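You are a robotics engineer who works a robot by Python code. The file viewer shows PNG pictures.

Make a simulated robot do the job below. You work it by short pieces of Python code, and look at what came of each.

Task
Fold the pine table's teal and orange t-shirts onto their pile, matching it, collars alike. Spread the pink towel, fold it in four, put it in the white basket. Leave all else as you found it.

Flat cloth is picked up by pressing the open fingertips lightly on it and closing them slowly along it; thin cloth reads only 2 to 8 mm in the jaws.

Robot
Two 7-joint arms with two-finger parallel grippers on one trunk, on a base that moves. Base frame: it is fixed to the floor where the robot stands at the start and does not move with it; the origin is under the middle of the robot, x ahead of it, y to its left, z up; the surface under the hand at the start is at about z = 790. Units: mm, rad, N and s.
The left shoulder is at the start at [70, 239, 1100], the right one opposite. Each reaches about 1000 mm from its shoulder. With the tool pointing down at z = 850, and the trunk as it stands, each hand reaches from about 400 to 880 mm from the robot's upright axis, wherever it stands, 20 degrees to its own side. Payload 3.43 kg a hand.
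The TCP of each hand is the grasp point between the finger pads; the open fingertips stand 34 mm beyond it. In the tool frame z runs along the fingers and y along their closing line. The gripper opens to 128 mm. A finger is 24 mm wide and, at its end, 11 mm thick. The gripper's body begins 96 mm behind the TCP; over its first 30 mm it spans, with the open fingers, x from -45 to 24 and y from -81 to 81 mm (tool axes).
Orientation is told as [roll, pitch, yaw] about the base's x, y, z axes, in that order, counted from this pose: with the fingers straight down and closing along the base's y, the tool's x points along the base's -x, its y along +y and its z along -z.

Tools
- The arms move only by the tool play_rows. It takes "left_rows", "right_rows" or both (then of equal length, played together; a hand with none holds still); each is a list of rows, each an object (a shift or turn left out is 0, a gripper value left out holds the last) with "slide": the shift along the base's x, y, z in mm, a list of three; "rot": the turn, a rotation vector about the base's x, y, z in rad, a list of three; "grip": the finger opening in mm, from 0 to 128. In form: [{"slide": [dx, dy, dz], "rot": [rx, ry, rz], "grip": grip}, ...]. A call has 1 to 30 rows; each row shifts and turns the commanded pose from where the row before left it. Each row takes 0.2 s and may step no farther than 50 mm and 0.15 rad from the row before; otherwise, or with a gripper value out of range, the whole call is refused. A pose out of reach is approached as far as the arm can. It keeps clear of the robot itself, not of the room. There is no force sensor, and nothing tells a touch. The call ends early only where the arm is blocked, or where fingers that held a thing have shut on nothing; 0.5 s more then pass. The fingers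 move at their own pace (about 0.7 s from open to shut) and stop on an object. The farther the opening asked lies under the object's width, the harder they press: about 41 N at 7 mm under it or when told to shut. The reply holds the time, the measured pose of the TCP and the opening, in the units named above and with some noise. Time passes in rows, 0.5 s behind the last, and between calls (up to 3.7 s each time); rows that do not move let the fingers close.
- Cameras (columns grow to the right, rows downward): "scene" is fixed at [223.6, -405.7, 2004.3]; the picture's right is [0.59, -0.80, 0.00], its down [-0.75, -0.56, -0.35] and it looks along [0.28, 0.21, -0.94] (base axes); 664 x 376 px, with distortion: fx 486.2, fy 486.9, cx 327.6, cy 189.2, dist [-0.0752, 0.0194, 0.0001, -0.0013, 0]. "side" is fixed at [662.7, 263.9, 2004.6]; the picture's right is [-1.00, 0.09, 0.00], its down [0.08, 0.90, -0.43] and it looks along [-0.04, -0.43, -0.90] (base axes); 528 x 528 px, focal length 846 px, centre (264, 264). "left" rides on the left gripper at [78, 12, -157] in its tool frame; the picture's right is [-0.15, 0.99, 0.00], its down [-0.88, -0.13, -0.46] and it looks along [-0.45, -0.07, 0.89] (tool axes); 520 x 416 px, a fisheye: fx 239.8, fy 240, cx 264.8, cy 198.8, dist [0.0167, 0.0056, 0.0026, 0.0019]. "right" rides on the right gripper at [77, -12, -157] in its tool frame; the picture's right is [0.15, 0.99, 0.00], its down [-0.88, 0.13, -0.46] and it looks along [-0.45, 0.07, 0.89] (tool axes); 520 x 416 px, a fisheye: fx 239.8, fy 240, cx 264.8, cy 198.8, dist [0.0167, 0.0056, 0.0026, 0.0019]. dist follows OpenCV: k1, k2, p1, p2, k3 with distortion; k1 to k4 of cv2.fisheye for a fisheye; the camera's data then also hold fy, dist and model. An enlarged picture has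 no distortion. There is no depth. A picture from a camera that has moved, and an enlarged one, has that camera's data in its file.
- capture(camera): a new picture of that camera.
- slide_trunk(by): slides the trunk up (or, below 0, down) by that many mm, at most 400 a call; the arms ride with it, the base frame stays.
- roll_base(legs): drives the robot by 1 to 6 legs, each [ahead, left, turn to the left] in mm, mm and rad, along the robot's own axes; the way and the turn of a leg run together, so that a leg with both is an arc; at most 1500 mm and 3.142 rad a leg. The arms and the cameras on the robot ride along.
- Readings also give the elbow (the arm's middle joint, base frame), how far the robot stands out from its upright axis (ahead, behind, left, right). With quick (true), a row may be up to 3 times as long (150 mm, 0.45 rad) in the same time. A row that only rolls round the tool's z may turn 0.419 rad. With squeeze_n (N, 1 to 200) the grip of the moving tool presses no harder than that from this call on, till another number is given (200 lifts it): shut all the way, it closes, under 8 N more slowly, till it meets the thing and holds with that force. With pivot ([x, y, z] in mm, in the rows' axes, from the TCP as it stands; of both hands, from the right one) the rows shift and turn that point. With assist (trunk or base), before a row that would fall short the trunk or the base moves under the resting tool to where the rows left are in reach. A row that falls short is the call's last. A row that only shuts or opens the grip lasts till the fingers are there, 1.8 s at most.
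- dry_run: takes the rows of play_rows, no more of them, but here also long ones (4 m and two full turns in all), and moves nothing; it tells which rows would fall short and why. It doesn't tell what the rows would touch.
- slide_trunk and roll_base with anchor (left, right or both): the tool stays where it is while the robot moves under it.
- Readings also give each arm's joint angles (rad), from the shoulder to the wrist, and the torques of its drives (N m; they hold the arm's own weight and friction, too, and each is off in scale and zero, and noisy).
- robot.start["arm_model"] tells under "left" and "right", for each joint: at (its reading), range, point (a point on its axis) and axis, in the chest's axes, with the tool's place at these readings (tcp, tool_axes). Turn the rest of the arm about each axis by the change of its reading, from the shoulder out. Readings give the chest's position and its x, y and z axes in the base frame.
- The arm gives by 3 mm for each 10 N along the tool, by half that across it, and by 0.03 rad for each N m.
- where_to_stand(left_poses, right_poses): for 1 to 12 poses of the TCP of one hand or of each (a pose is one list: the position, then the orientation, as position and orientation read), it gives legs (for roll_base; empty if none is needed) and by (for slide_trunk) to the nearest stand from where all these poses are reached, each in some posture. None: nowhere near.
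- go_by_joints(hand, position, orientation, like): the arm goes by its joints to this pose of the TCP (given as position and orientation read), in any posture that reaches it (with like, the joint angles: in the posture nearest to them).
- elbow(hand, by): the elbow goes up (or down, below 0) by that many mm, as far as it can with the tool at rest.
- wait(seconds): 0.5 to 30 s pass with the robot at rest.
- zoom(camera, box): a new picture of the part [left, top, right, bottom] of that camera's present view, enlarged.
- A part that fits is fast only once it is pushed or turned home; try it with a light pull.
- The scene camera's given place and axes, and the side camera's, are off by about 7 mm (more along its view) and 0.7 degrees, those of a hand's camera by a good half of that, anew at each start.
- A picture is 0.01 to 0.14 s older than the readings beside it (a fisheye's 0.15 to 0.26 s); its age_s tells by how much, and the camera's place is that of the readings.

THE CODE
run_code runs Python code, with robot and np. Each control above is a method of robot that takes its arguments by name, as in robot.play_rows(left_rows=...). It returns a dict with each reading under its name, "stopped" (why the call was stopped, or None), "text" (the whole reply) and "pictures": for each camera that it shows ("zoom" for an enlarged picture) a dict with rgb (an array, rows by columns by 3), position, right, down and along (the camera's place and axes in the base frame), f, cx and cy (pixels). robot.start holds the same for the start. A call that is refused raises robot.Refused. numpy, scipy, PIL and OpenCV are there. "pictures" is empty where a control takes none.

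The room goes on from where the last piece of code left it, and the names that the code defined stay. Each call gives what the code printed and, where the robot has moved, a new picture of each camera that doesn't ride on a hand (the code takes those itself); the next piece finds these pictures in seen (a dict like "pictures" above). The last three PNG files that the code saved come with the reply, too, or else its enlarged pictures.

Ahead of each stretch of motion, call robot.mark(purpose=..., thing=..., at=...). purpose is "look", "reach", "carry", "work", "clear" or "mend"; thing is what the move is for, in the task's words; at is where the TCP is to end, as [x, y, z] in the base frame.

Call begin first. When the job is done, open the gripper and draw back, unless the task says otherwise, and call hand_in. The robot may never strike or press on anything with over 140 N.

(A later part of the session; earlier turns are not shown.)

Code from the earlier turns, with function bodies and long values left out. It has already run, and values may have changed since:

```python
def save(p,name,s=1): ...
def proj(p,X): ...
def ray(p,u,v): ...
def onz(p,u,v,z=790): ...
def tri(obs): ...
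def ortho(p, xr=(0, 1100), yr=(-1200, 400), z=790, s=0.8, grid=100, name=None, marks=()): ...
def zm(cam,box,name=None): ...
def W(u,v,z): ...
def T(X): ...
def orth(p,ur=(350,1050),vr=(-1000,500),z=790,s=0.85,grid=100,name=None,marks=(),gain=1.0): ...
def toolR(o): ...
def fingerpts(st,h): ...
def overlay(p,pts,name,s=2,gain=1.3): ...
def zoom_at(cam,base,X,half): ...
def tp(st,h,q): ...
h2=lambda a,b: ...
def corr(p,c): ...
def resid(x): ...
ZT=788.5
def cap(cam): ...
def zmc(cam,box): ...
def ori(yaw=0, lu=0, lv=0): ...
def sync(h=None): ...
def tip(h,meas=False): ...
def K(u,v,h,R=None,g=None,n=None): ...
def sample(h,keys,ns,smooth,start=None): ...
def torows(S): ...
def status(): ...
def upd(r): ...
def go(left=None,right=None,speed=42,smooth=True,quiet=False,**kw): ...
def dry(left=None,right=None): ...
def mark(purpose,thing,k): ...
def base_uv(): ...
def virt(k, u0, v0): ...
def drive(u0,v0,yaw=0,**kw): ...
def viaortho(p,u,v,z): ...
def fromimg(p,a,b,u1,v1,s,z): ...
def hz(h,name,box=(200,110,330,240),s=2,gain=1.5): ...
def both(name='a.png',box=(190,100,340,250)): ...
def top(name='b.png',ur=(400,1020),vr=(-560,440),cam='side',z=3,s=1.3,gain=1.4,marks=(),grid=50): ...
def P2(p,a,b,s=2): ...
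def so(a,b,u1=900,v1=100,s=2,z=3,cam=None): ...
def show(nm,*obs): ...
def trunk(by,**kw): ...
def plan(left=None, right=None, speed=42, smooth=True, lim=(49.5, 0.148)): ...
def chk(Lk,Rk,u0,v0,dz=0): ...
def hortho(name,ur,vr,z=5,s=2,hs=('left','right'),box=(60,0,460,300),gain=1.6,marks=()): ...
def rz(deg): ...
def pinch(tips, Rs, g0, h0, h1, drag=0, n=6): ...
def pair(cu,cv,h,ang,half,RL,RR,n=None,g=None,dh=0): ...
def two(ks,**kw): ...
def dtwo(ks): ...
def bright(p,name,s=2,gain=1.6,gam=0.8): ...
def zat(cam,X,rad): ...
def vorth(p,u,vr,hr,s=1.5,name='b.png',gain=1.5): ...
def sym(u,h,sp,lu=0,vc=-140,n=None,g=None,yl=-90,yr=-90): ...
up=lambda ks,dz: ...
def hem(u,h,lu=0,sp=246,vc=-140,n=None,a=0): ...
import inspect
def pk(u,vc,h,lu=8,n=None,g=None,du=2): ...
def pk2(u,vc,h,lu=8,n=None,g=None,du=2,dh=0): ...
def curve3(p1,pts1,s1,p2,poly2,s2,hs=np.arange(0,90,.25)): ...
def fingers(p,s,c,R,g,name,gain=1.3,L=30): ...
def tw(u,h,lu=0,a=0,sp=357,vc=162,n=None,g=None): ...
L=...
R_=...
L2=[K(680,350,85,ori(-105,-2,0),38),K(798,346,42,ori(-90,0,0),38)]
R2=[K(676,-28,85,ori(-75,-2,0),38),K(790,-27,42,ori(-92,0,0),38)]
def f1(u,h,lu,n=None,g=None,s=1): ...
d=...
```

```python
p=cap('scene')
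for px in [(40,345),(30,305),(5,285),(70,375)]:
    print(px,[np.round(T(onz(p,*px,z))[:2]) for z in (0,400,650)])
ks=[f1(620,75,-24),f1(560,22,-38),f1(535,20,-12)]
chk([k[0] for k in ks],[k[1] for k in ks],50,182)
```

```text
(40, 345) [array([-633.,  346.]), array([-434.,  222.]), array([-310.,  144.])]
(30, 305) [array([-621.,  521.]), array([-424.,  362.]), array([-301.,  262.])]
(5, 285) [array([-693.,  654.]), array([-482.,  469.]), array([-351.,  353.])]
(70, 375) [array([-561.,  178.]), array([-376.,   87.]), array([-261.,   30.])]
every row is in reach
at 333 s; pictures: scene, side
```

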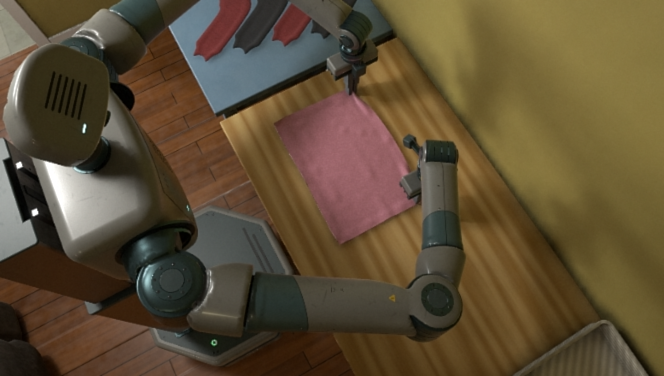

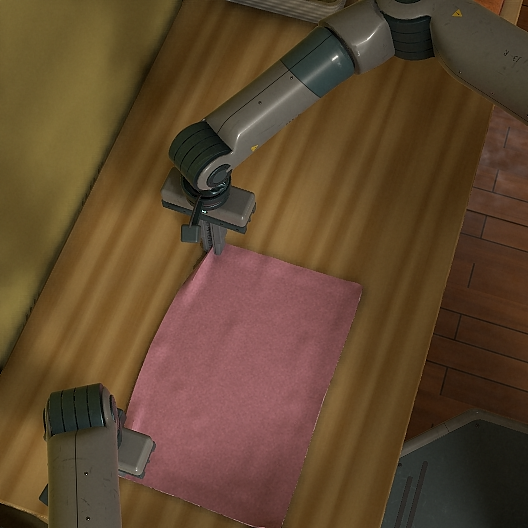

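```python
ks=[f1(690,92,-12),f1(620,75,-24),f1(560,22,-36),f1(535,20,-12)]
for dz in (-70,-100,-130):
    print(dz);chk([k[0] for k in ks],[k[1] for k in ks],*base_uv()[0],dz)
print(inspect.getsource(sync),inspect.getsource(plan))
```

```text
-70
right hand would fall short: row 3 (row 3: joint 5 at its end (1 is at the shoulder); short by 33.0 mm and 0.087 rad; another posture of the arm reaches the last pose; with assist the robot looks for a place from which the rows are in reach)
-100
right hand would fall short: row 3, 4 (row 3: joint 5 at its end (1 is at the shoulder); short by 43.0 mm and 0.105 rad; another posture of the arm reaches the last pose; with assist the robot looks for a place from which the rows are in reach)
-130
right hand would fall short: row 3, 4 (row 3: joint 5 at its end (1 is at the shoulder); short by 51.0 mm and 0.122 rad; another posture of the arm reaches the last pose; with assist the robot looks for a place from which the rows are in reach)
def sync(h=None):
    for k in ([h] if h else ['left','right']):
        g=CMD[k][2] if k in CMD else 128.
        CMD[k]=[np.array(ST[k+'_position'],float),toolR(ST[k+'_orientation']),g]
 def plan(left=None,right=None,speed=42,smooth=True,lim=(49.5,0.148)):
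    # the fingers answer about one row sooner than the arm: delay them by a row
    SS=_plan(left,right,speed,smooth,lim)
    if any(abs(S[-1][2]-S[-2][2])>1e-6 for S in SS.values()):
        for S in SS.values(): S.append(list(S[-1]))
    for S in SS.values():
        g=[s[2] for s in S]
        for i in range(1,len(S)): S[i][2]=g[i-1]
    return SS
at 333 s; pictures: scene, side
```

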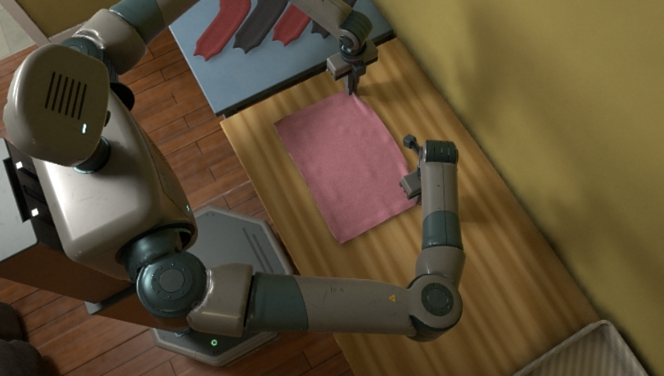

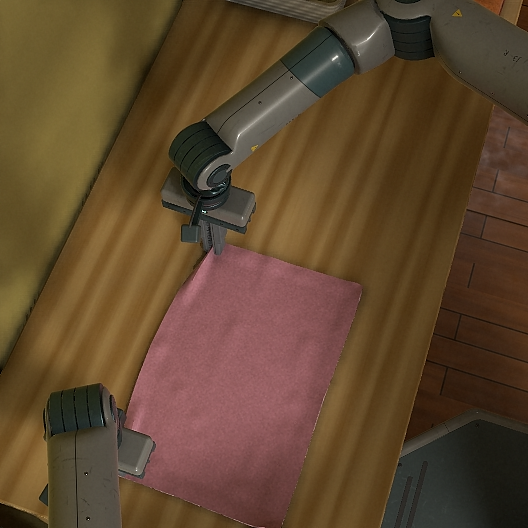

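```python
ks=[f1(610,68,-25),f1(560,22,-35),f1(535,20,-12)]
d=chk([k[0] for k in ks],[k[1] for k in ks],60,182); assert d['text'].startswith('every')
mark('work','pink towel',(563,347,22))
two([f1(757,48,-6,s=.2),f1(712,84,-16,s=.5)])
drive(60,182.3)
p=zat('scene',W(650,160,ZT+50),260); bright(p,'b.png',1.7,1.4)
ks=[f1(600,62,-27),f1(561,24,-35)]
d=dtwo(ks); assert d['text'].startswith('every')
two(ks,speed=30)
top('t1.png',(480,760),(-80,420),cam='side',s=2.4)
top('t2.png',(480,760),(-80,420),cam='scene',s=2.4)
both('a.png',(130,60,400,330))
```

```text
every row is in reach
rows 4 t 334.6
left tip [714.7 346.1  83.8] cmd [715.  346.8  84. ] rot err 0.2 grip 4.0 q [ 1.65  0.66 -1.93  2.08  1.18 -1.24 -0.05] tau [22.5 -0.6  7.7 -0.7 -1.1  0.6  0.3]
right tip [708.7 -25.8  83.3] cmd [709.  -24.7  84. ] rot err 0.2 grip 4.0 q [ 1.46  0.8  -1.68  2.11 -2.01  1.39 -0.18] tau [19.8  0.8  8.4  0.3 -0.3 -0.2 -0.1]
leg [-70.202  -0.065   0.001] stopped None base (array([ 60.053, 181.931]), np.float64(0.0638852659661806))
left tip [646.  346.5  82.9] cmd [646.  346.5  82.9] rot err 0.0 grip 4.0 q [ 1.65  0.66 -1.93  2.08  1.18 -1.24 -0.05] tau [23.3  0.4  9.2 -0.4 -1.   0.7  0.2]
right tip [639.8 -25.3  82.5] cmd [639.8 -25.3  82.5] rot err 0.0 grip 4.0 q [ 1.46  0.8  -1.68  2.12 -2.02  1.39 -0.18] tau [20.3  1.6  8.3  0.8 -0.3  0.   0. ]
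every row is in reach
rows 4 t 338.2
left tip [563.5 347.3  24.6] cmd [564.  347.5  24. ] rot err 0.3 grip 4.0 q [ 1.4   0.65 -2.07  2.43  0.42 -1.53  0.42] tau [17.7  2.5  6.5  3.1 -1.4  0.3  0.3]
right tip [557.  -24.1  24.9] cmd [558.  -23.9  24. ] rot err 0.3 grip 4.0 q [ 1.18  0.84 -1.82  2.47 -2.77  1.55  0.19] tau [15.2  3.8  5.5  4.1 -0.8  0.2  0. ]
at 338 s; pictures: scene, side, t1.png, t2.png, a.png
```

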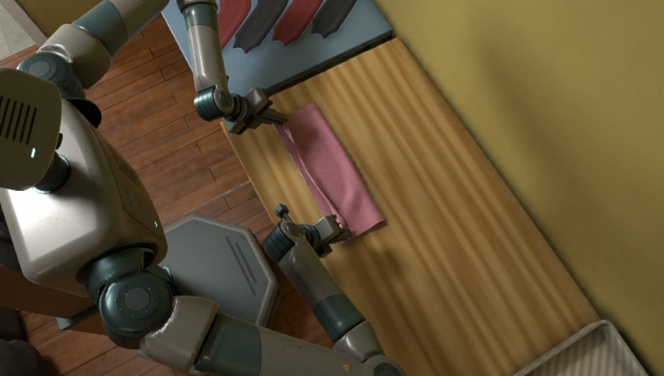

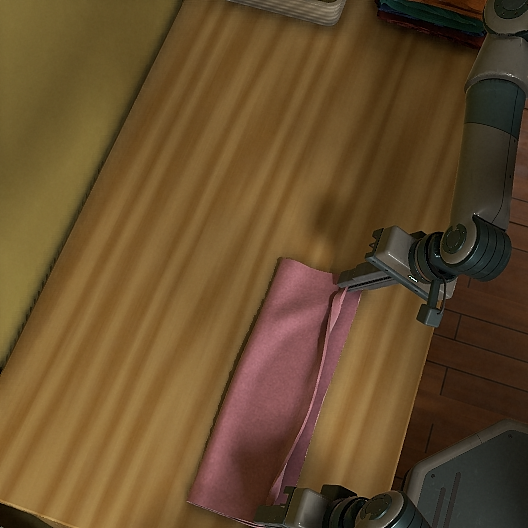

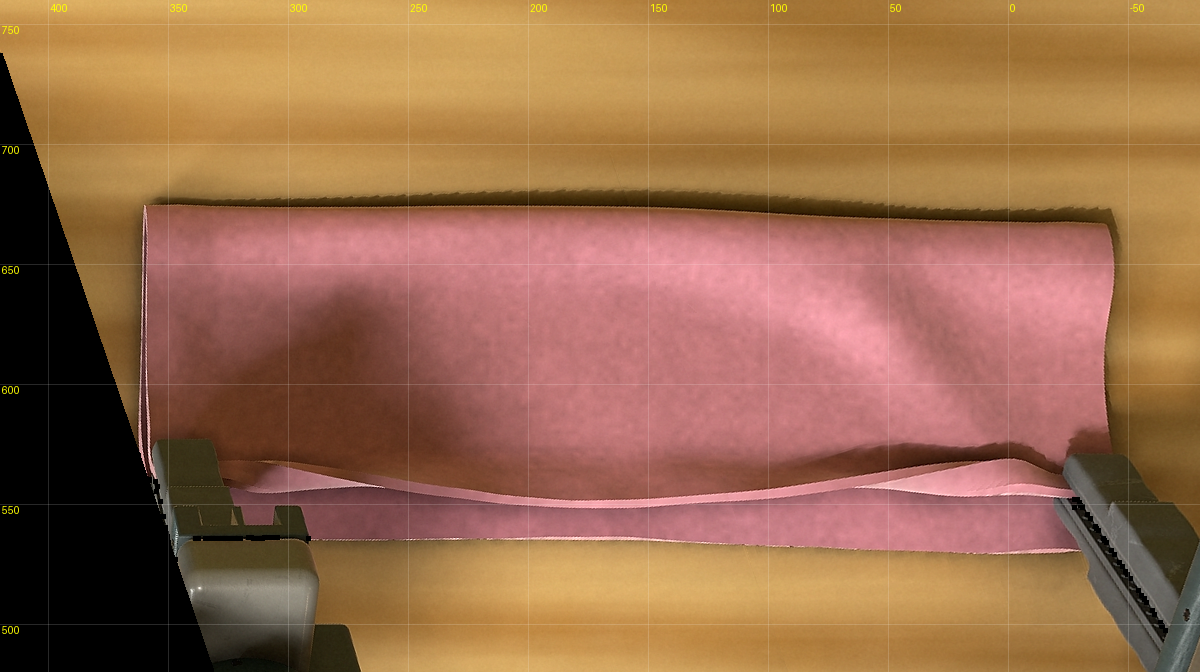

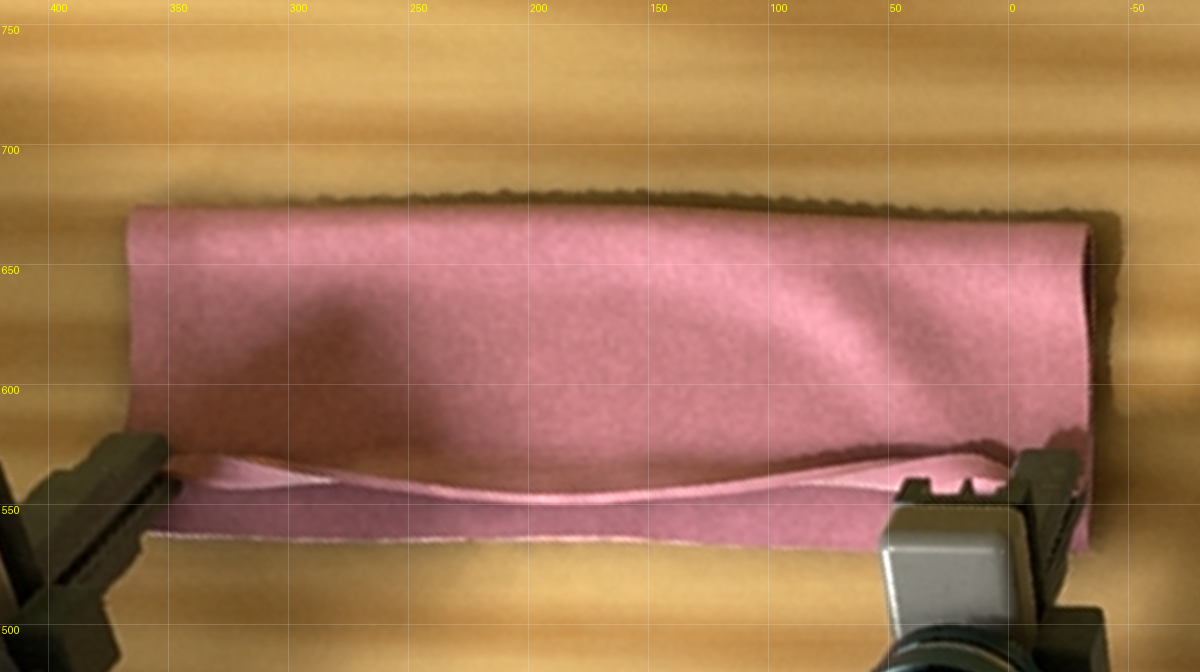

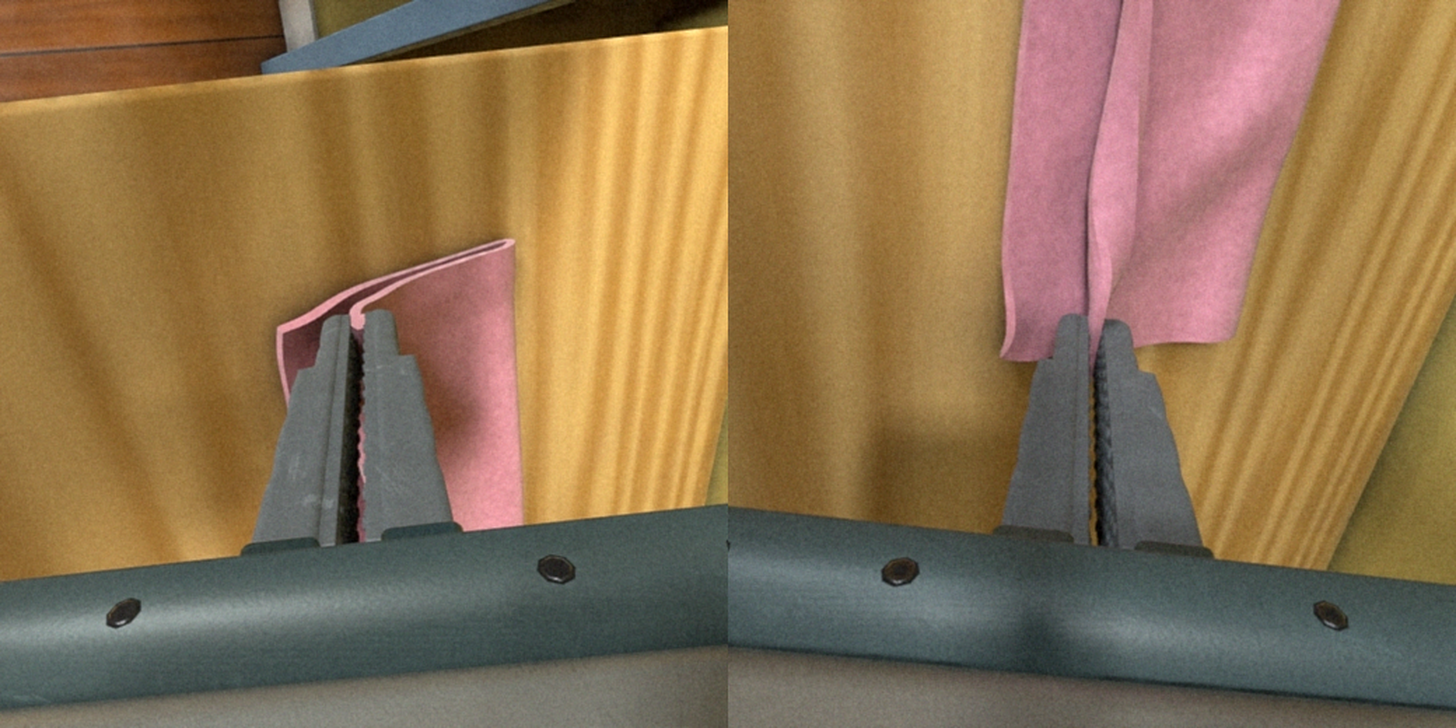

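```python
mark('clear','pink towel',(528,347,20))
ks=[f1(560,24,-35,n=2,g=22),f1(560,24,-35,n=1,g=22),f1(546,22,-20,n=2,g=22),f1(524,20,-6,n=2,g=22),f1(520,48,-3,n=1,g=22)]
d=dtwo(ks); assert d['text'].startswith('every')
two(ks,smooth=False)
top('t1.png',(480,760),(-80,420),cam='side',s=2.4)
top('t2.png',(480,760),(-80,420),cam='scene',s=2.4)
both('a.png',(130,60,400,330))
```

```text
every row is in reach
rows 8 t 341.0
left tip [522.2 347.2  48.8] cmd [523.  347.5  48. ] rot err 0.2 grip 22.0 q [ 1.6   0.68 -1.96  2.26  1.28 -1.28  0.05] tau [20.9  1.1  7.7  0.6 -0.6  0.7  0.2]
right tip [515.7 -24.   48.9] cmd [517.  -23.9  48. ] rot err 0.2 grip 22.0 q [ 1.4   0.84 -1.72  2.29 -1.9   1.44 -0.06] tau [18.3  1.4  7.3  1.2  0.   0.  -0. ]
at 341 s; pictures: scene, side, t1.png, t2.png, a.png
```

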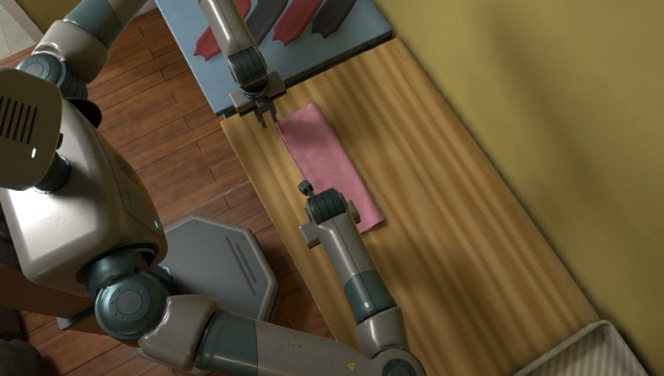

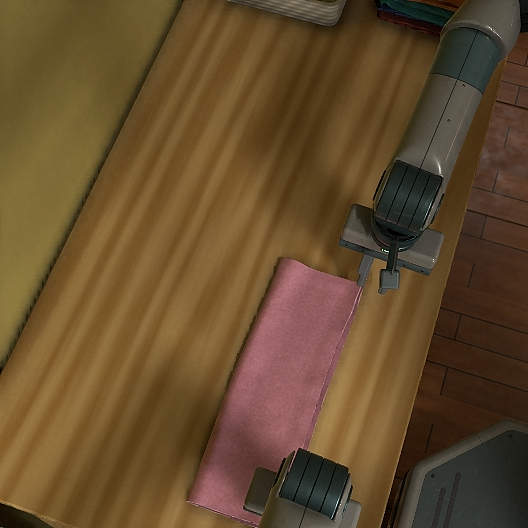

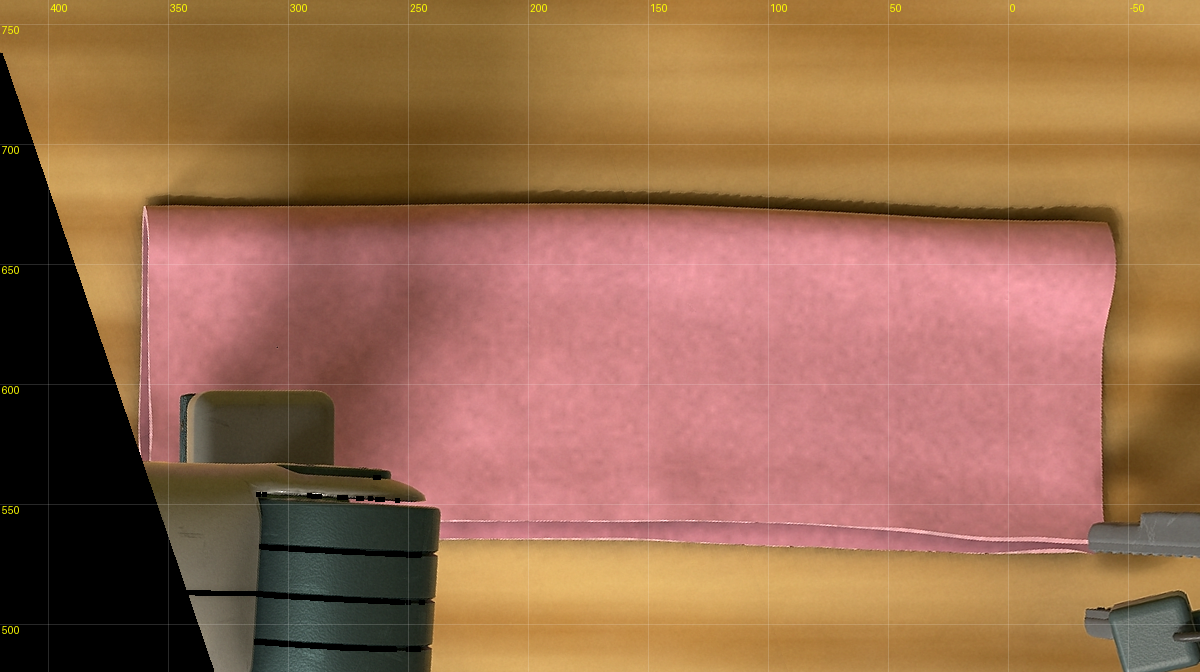

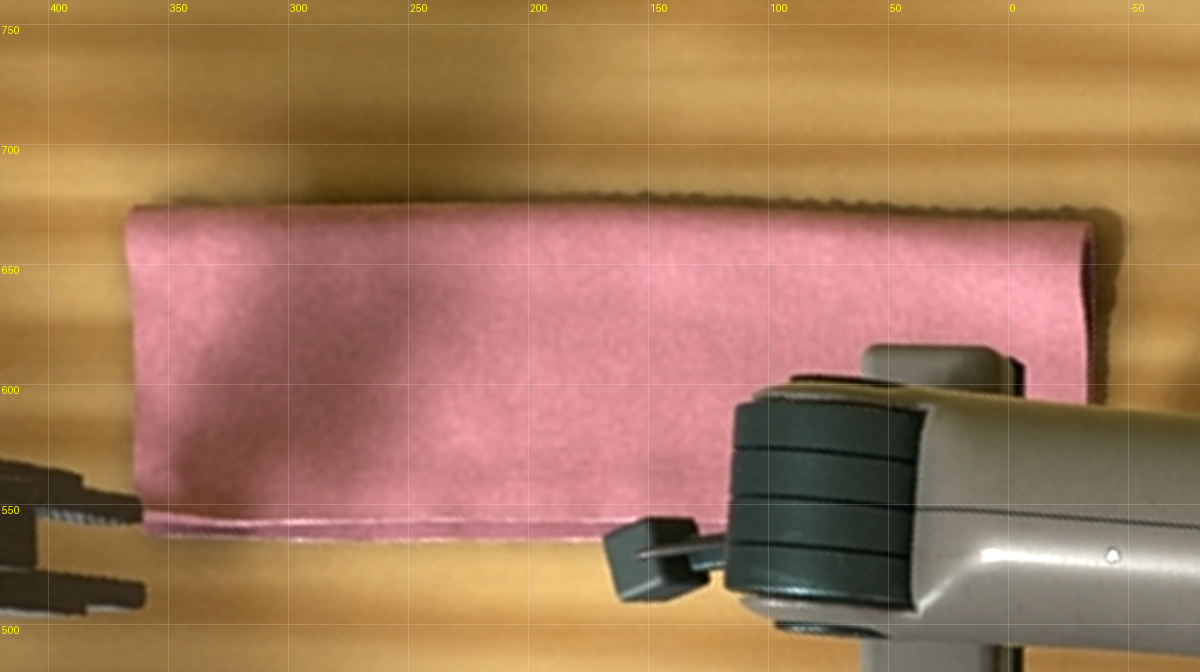

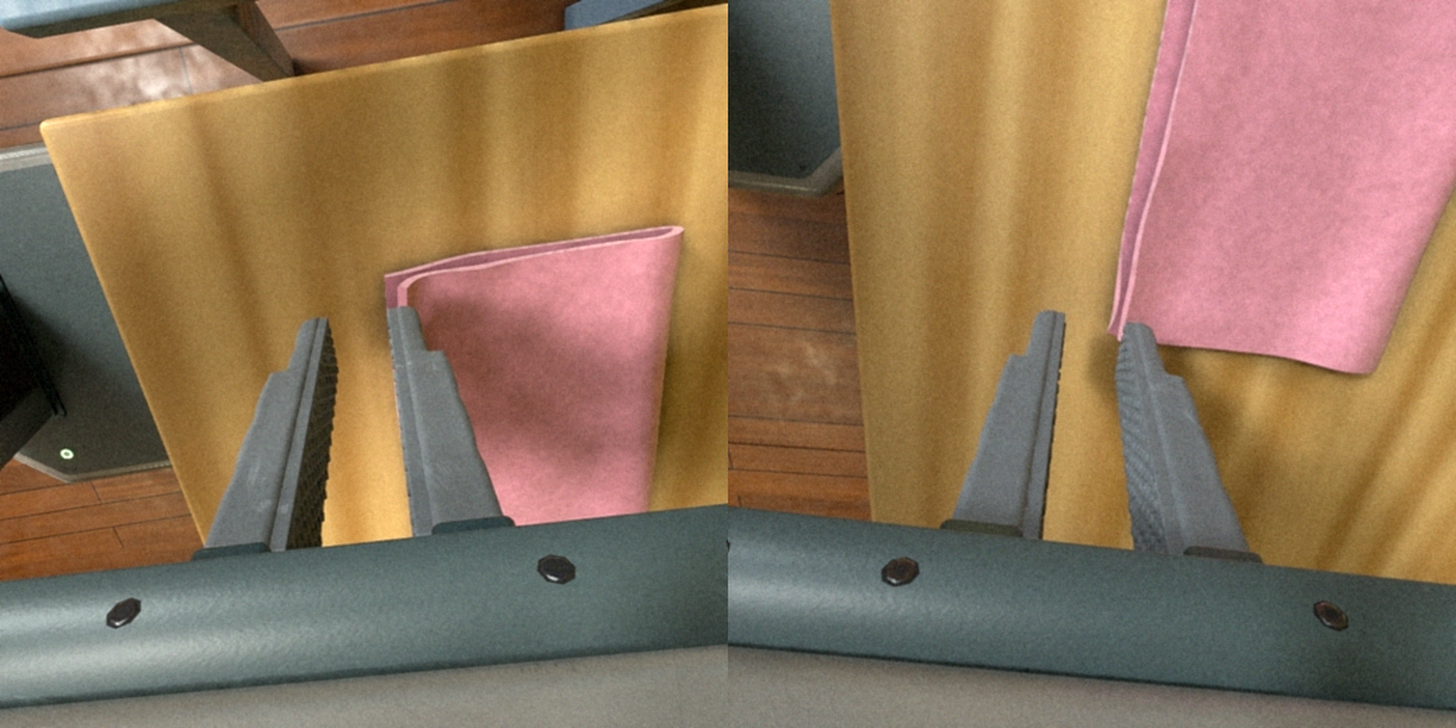

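```python
def f2(v,h,lv=0,n=None,g=None,s=0,sp=6): return (K(554-7*s,v,h,ori(0,-sp,lv),g,n),K(660-7*s,v,h,ori(-180,sp,lv),g,n))
L=[K(535,347,60,ori(-45,-5,0),36),f2(345,34,g=44)[0]]
R_=[K(620,150,75,ori(-135,2,0),36),f2(345,34,g=44)[1]]
print('now');d=dry(L+[f2(345,1)[0],f2(300,90,-5)[0],f2(240,135,-10)[0]],R_+[f2(345,1)[1],f2(300,90,-5)[1],f2(240,135,-10)[1]])
assert d['text'].startswith('every')
mark('reach','pink towel',(554,345,2))
go(L,R_)
for v0 in (30,-20):
    ks=[f2(v0+58,135,-12),f2(35,80,-26,s=.8),f2(-11,30,-35,s=1),f2(-45,26,-8,s=1)]
    print(v0);chk([k[0] for k in ks],[k[1] for k in ks],60,v0)
pl=zmc('left',(170,60,370,260));pr=zmc('right',(170,60,370,260))
fingers(pl,1.4,[554,345,1],ori(0,-6,0),44,'a.png');fingers(pr,1.4,[660,345,1],ori(-180,6,0),44,'b.png')
```

```text
now
every row is in reach
rows 13 t 345.2
left tip [553.  344.4  35. ] cmd [554. 345.  34.] rot err 0.2 grip 42.8 q [ 1.46  0.69 -1.81  2.19  1.2  -1.37  1.56] tau [20.   2.   7.5  0.4 -0.7  0.7  0.2]
right tip [659.  344.6  35. ] cmd [660. 345.  34.] rot err 0.4 grip 42.8 q [ 1.35 -0.15 -1.57  1.07 -1.68  1.54  1.21] tau [25.4 -3.3  7.   0.7  0.1  0.  -0.1]
30
every row is in reach
-20
every row is in reach
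at 345 s; pictures: scene, side, a.png, b.png
```

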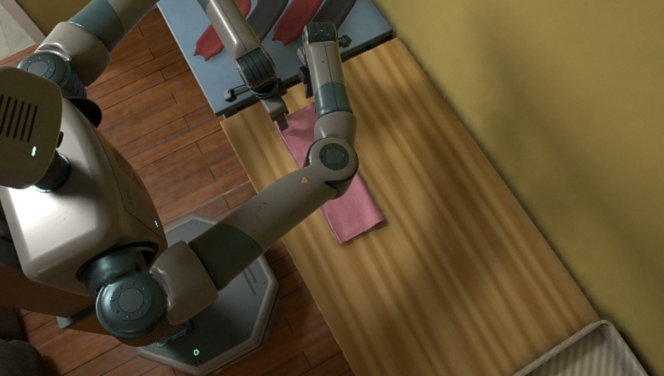

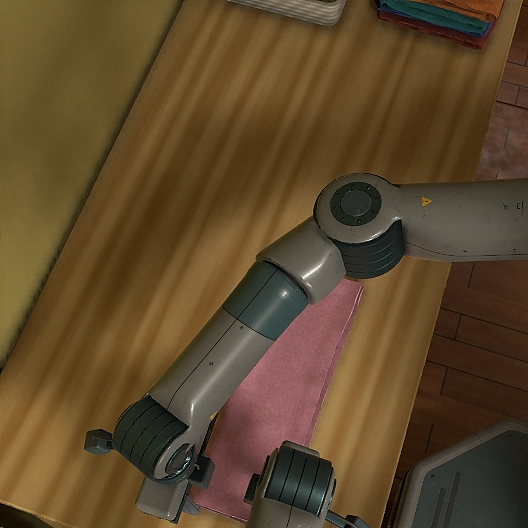

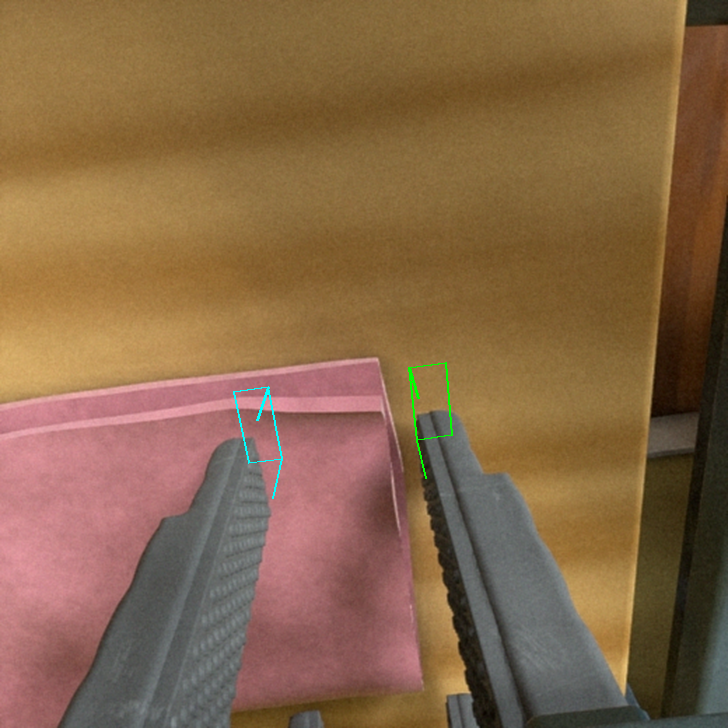

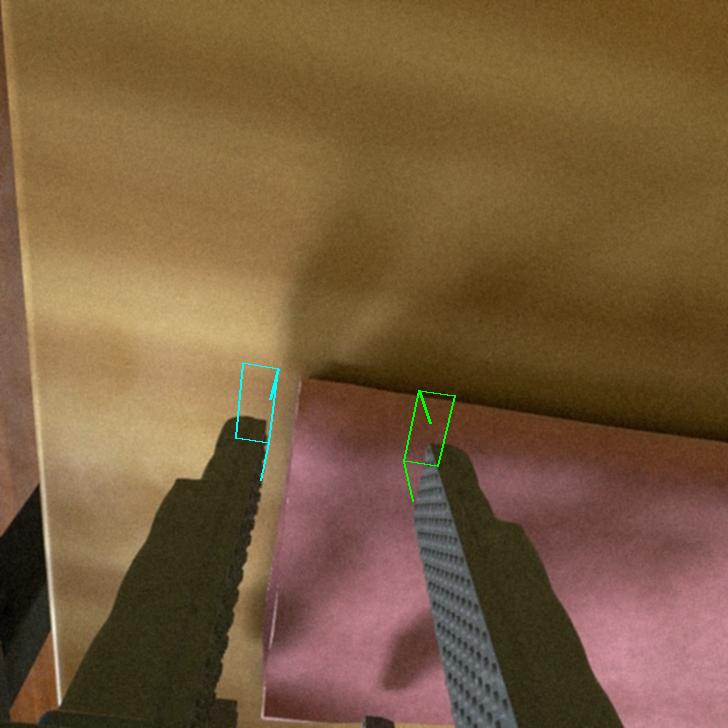

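```python
RL2=ori(0,-6,2.5);RR2=ori(-180,6,2.5)
go([K(557,344,15,RL2,44,n=2),K(557,344,2,None,44,n=2)],[K(659,344.5,15,RR2,44,n=2),K(659,344.5,2,None,44,n=2)],smooth=False)
both('b.png',(190,100,350,260))
mark('work','pink towel',(557,326,1))
go(**pinch({'left':(557,344,(0,-1)),'right':(659,344.5,(0,-1))},{},44,2,1.2,1,5),smooth=False)
both('a.png',(190,100,350,260))
p=zat('side',W(610,330,ZT+10),90); bright(p,'c.png',1.5,1.4)
```

```text
rows 4 t 346.7
left tip [556.3 343.1   6.7] cmd [557. 344.   2.] rot err 0.1 grip 42.8 q [ 1.4   0.71 -1.82  2.15  1.15 -1.3   1.52] tau [17.2  1.9  6.3 -0.  -0.7  1.   0.2]
right tip [658.3 344.    5.6] cmd [659.  344.5   2. ] rot err 0.3 grip 43.2 q [ 1.32 -0.19 -1.61  0.98 -1.7   1.53  1.18] tau [22.  -4.   5.   0.7  0.2 -0.4 -0.1]
rows 8 t 353.2
left tip [556.5 325.5   7.8] cmd [557.  325.    1.2] rot err 0.3 grip 7.6 q [ 1.39  0.66 -1.81  2.14  1.15 -1.32  1.56] tau [15.6  0.4  4.5  0.6 -0.4  1.6  0.3]
right tip [657.6 327.2   6.2] cmd [659.  325.5   1.2] rot err 0.2 grip 10.4 q [ 1.32 -0.14 -1.61  1.05 -1.7   1.53  1.2 ] tau [21.4 -0.6  4.1 -0.3 -0.3  0.4 -0. ]
at 353 s; pictures: scene, side, b.png, a.png, c.png
```

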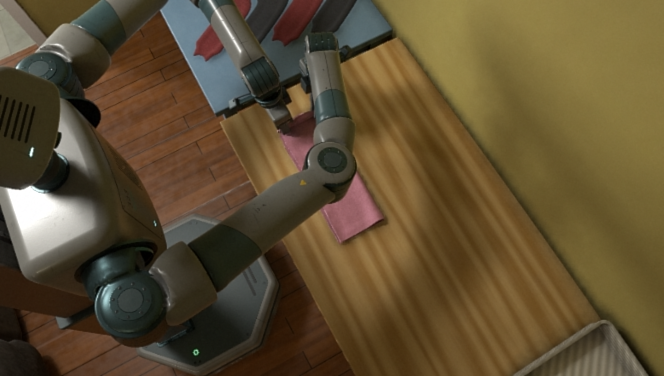

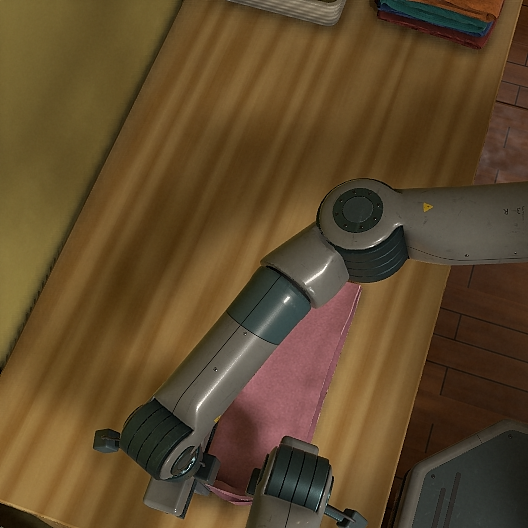

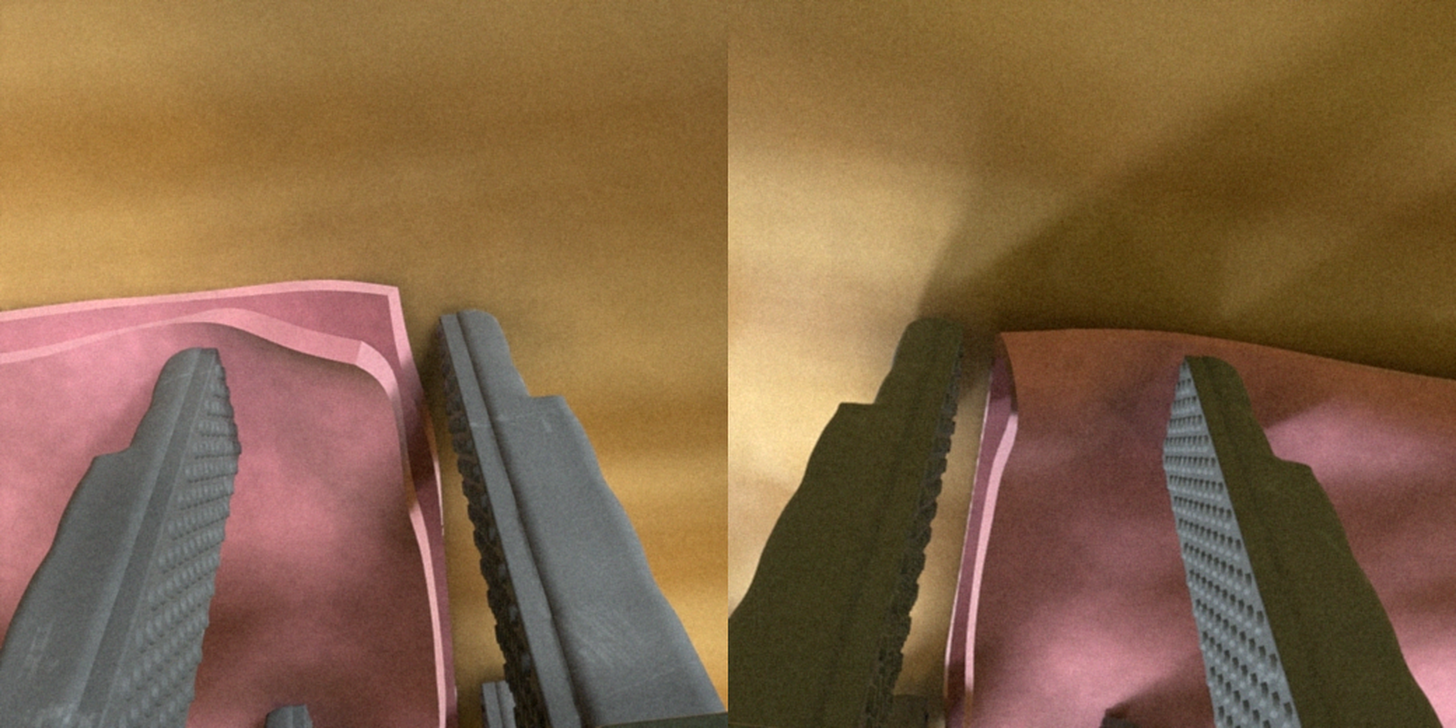

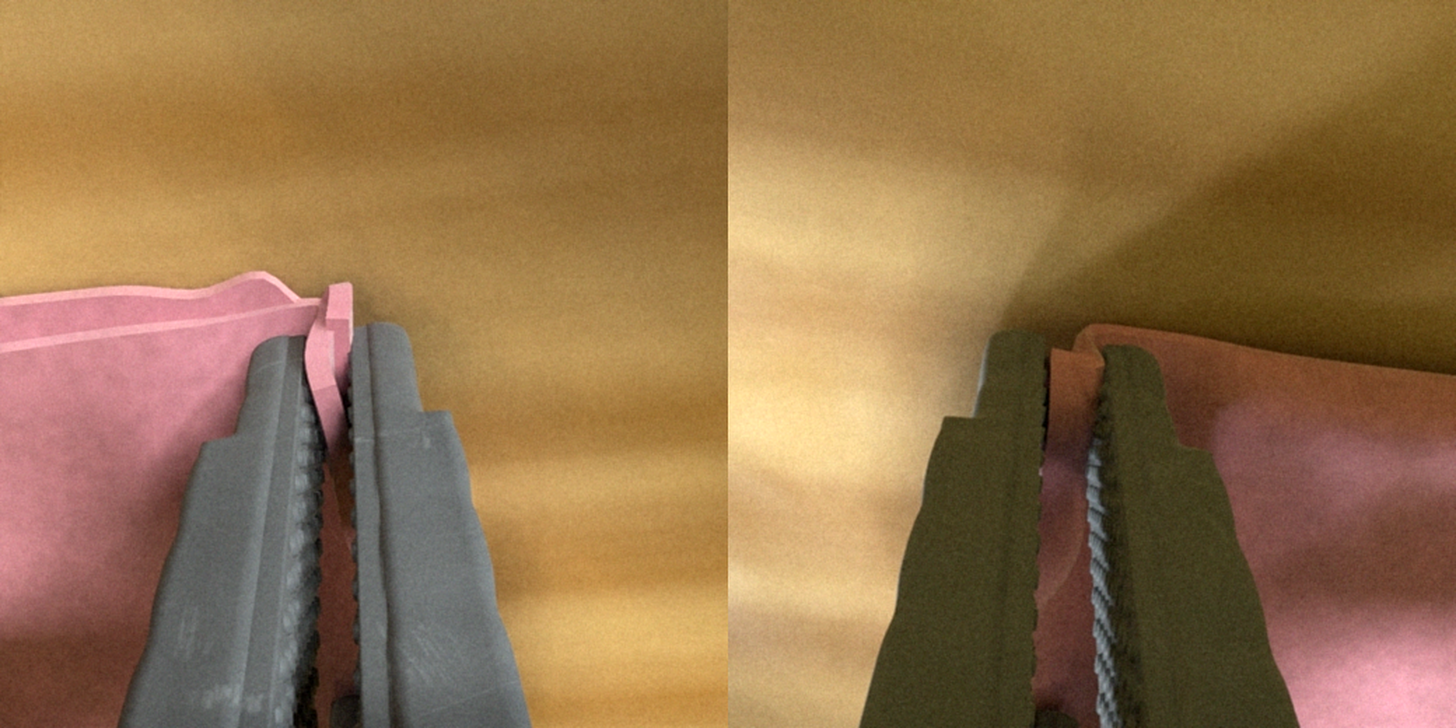

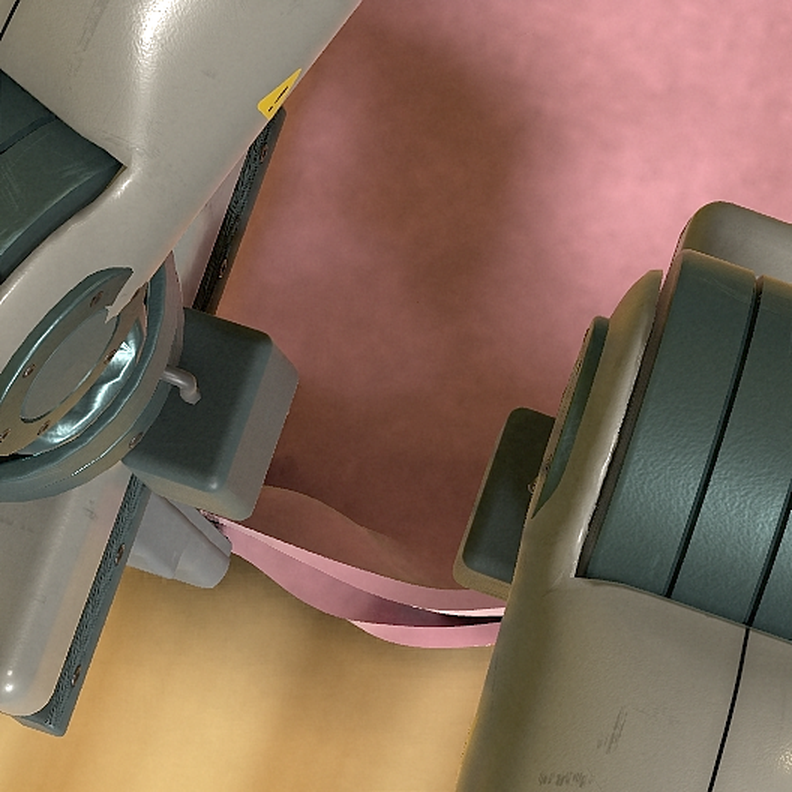

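```python
def f2(v,h,lv=0,n=None,g=None,s=0,sp=6): return (K(557-7*s,v,h,ori(0,-sp,lv),g,n),K(659-7*s,v,h,ori(-180,sp,lv),g,n))
mark('work','pink towel',(550,-10,32))
ks=[f2(305,62,-3,s=.1),f2(245,122,-12,s=.4)]
d=dtwo(ks); assert d['text'].startswith('every')
two(ks)
both('b.png',(130,60,400,330))
drive(60,22)
ks=[f2(28,82,-26,s=.9),f2(-8,32,-35,s=1)]
d=dtwo(ks); assert d['text'].startswith('every')
two(ks,speed=30)
top('t1.png',(480,730),(-100,220),cam='side',s=3)
top('t2.png',(480,730),(-100,220),cam='scene',s=3)
both('a.png',(130,60,400,330))
```

```text
every row is in reach
rows 5 t 355.6
left tip [553.5 243.8 123.4] cmd [554.2 245.  122. ] rot err 0.2 grip 4.7 q [ 1.62  0.3  -1.74  2.06  1.47 -1.64  1.75] tau [22.9  1.3  8.7 -0.8 -0.6  0.5  0.2]
right tip [654.8 244.6 121.9] cmd [656.2 245.  122. ] rot err 0.5 grip 9.7 q [ 1.4   0.22 -1.43  1.52 -1.58  1.5   1.27] tau [25.1 -1.1  8.4  1.1  0.1 -0.3  0. ]
leg [  -0.234 -159.972   -0.001] stopped None base (array([60.352, 24.288]), np.float64(-0.22259363159923126))
left tip [553.3  85.1 122.6] cmd [553.3  85.1 122.6] rot err 0.0 grip 4.7 q [ 1.62  0.3  -1.74  2.06  1.47 -1.64  1.76] tau [23.6  0.5  8.6 -1.1 -0.5  0.4  0.2]
right tip [654.5  85.6 121.6] cmd [654.5  85.6 121.6] rot err 0.0 grip 9.7 q [ 1.4   0.22 -1.43  1.52 -1.58  1.5   1.27] tau [26.1 -0.8  8.5  0.6  0.1 -0.1  0. ]
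every row is in reach
rows 6 t 360.3
left tip [550.1  -8.7  32. ] cmd [550.  -8.  32.] rot err 0.1 grip 4.7 q [ 1.52 -0.21 -2.    1.52  1.54 -1.77  1.75] tau [23.4  0.6  7.4 -0.7 -0.3 -0.   0.3]
right tip [651.9  -7.8  32.9] cmd [652.  -8.  32.] rot err 0.1 grip 9.4 q [ 1.08  0.58 -1.29  1.64 -1.53  1.15  0.9 ] tau [23.1  2.8  8.4  2.4  0.4 -0.4  0. ]
at 360 s; pictures: scene, side, t1.png, t2.png, a.png
```

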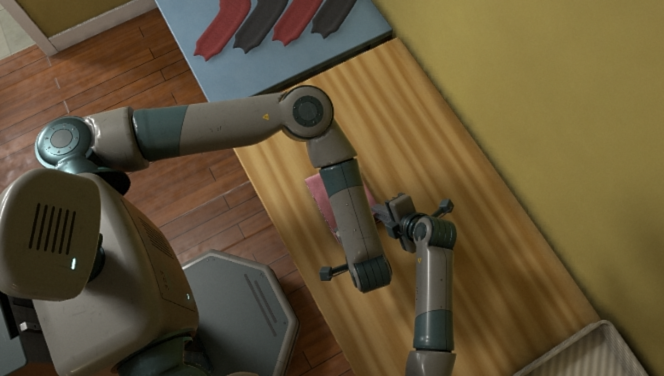

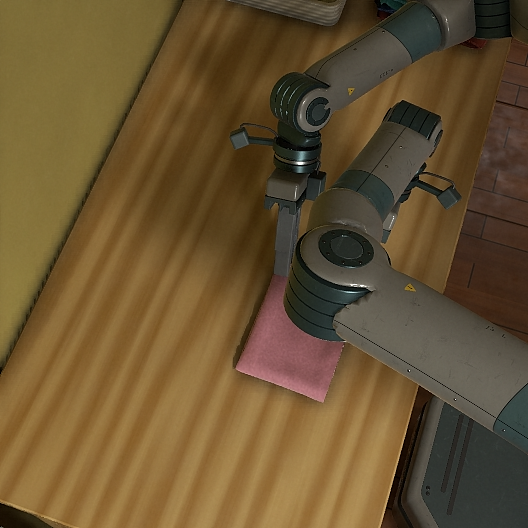

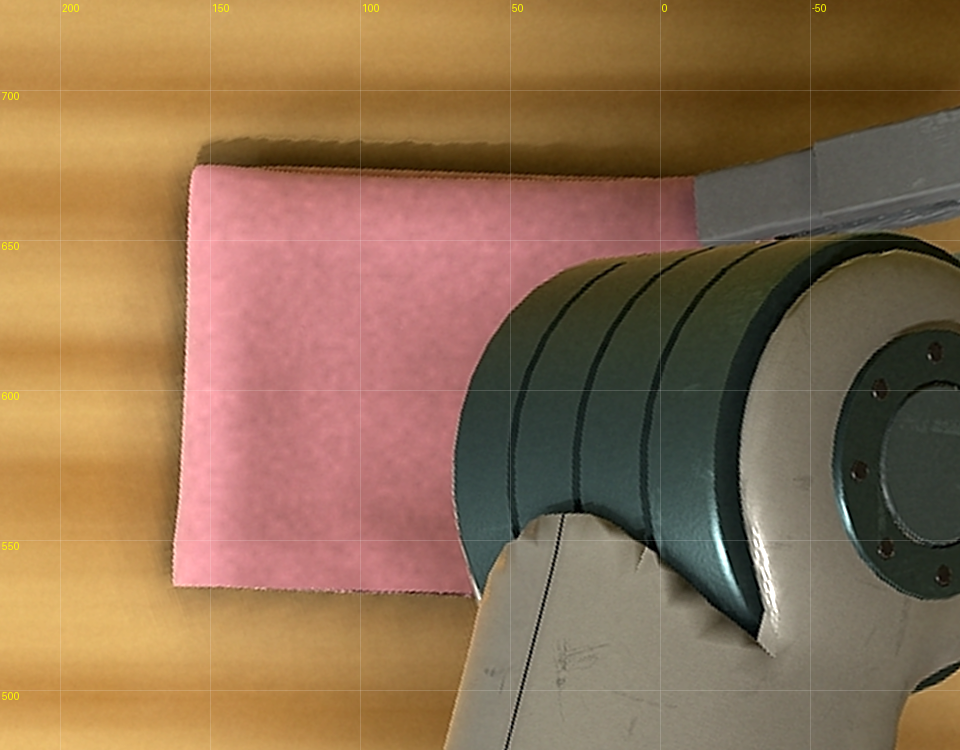

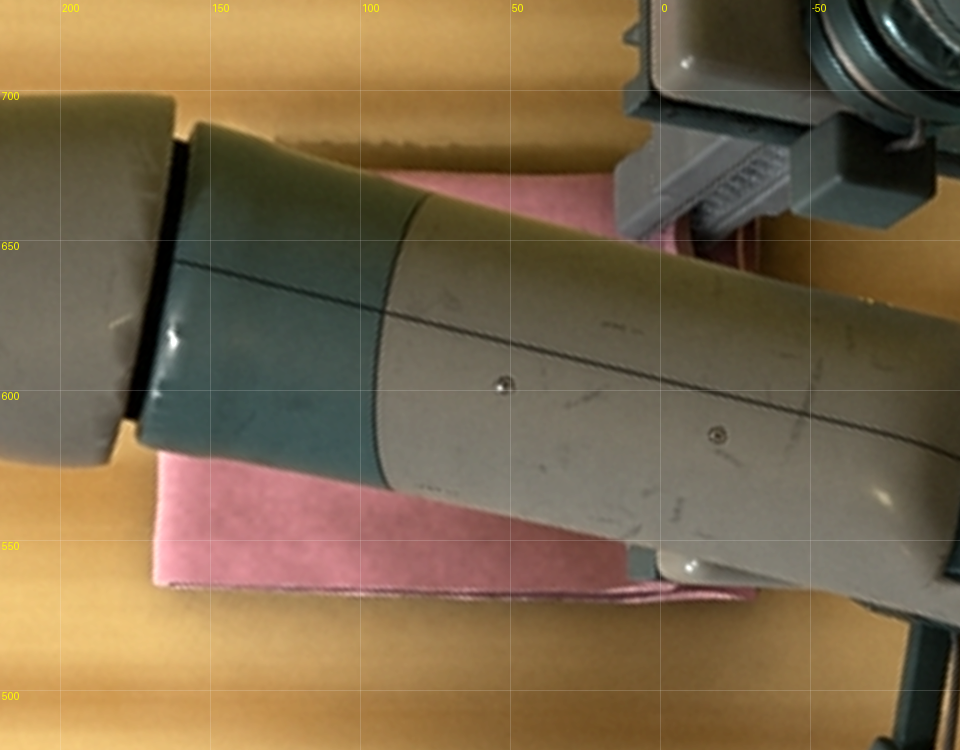

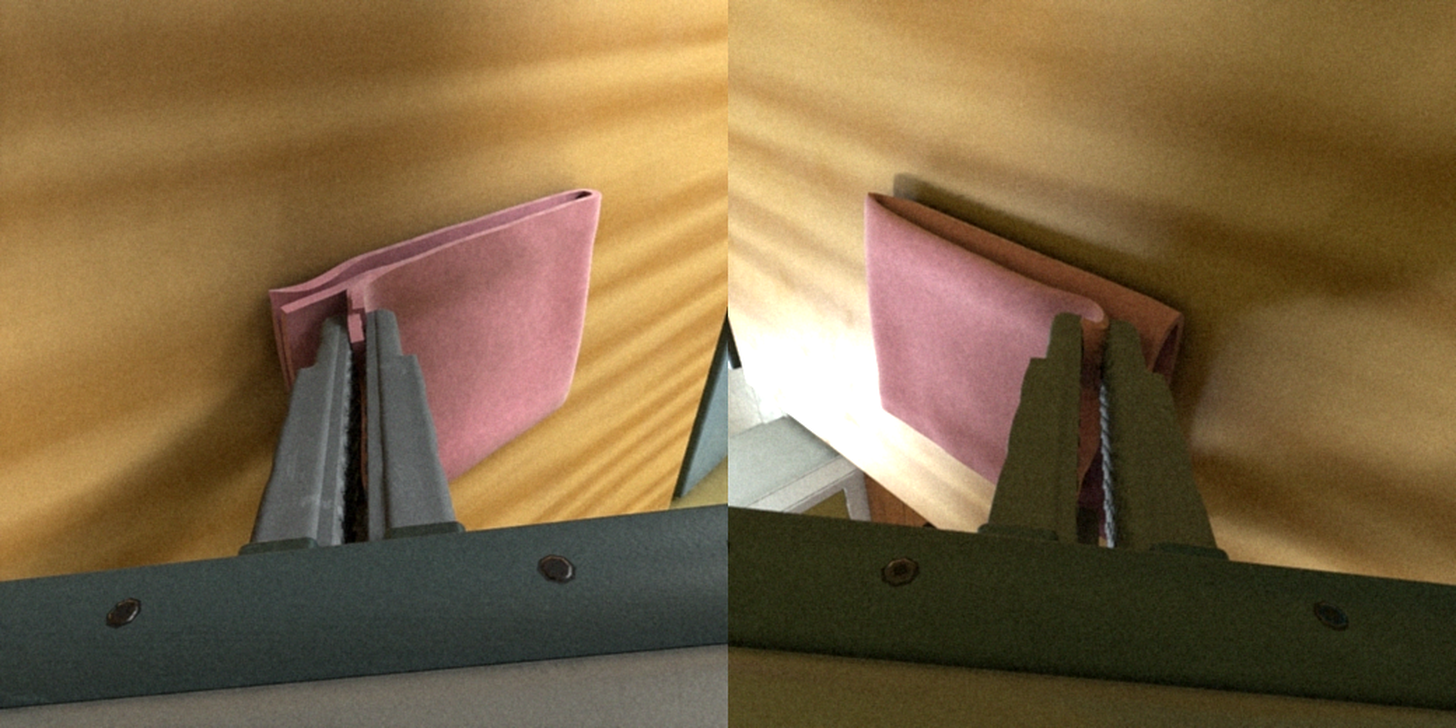

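```python
def f3(v,h,lv=0,n=None,g=None,dv=3): 
    a,b=f2(v,h,lv,n,g,s=1);a['p'][1]-=dv;b['p'][1]+=dv;return a,b
two([f3(-12,30,-35,n=1)],smooth=False,quiet=True)
mark('clear','pink towel',(550,-50,28))
ks=[f3(-12,31,-35,n=2,g=26),f3(-12,31,-35,n=1,g=26),f3(-26,29,-20,n=2,g=30),f3(-54,26,-5,n=2,g=36),f3(-52,50,0,n=1,g=44)]
d=dtwo(ks); assert d['text'].startswith('every')
two(ks,smooth=False)
top('t1.png',(480,730),(-100,220),cam='side',s=3)
hortho('t2.png',(480,730),(-100,200),z=10,s=2.5,hs=('left','right'),box=(0,0,520,416),gain=1.3)
both('a.png',(160,60,400,300))
```

```text
every row is in reach
rows 9 t 364.2
left tip [550.2 -55.4  50.2] cmd [550. -55.  50.] rot err 0.0 grip 44.3 q [ 1.52  0.1  -1.81  1.87  1.34 -1.38  1.82] tau [23.6  1.5  8.4 -1.  -0.6  0.6  0.2]
right tip [651.9 -49.4  51. ] cmd [652. -49.  50.] rot err 0.2 grip 43.6 q [ 1.34  0.4  -1.51  1.62 -1.69  1.58  1.21] tau [25.  -0.3  8.6  0.8  0.2  0.   0. ]
at 364 s; pictures: scene, side, t1.png, t2.png, a.png
```

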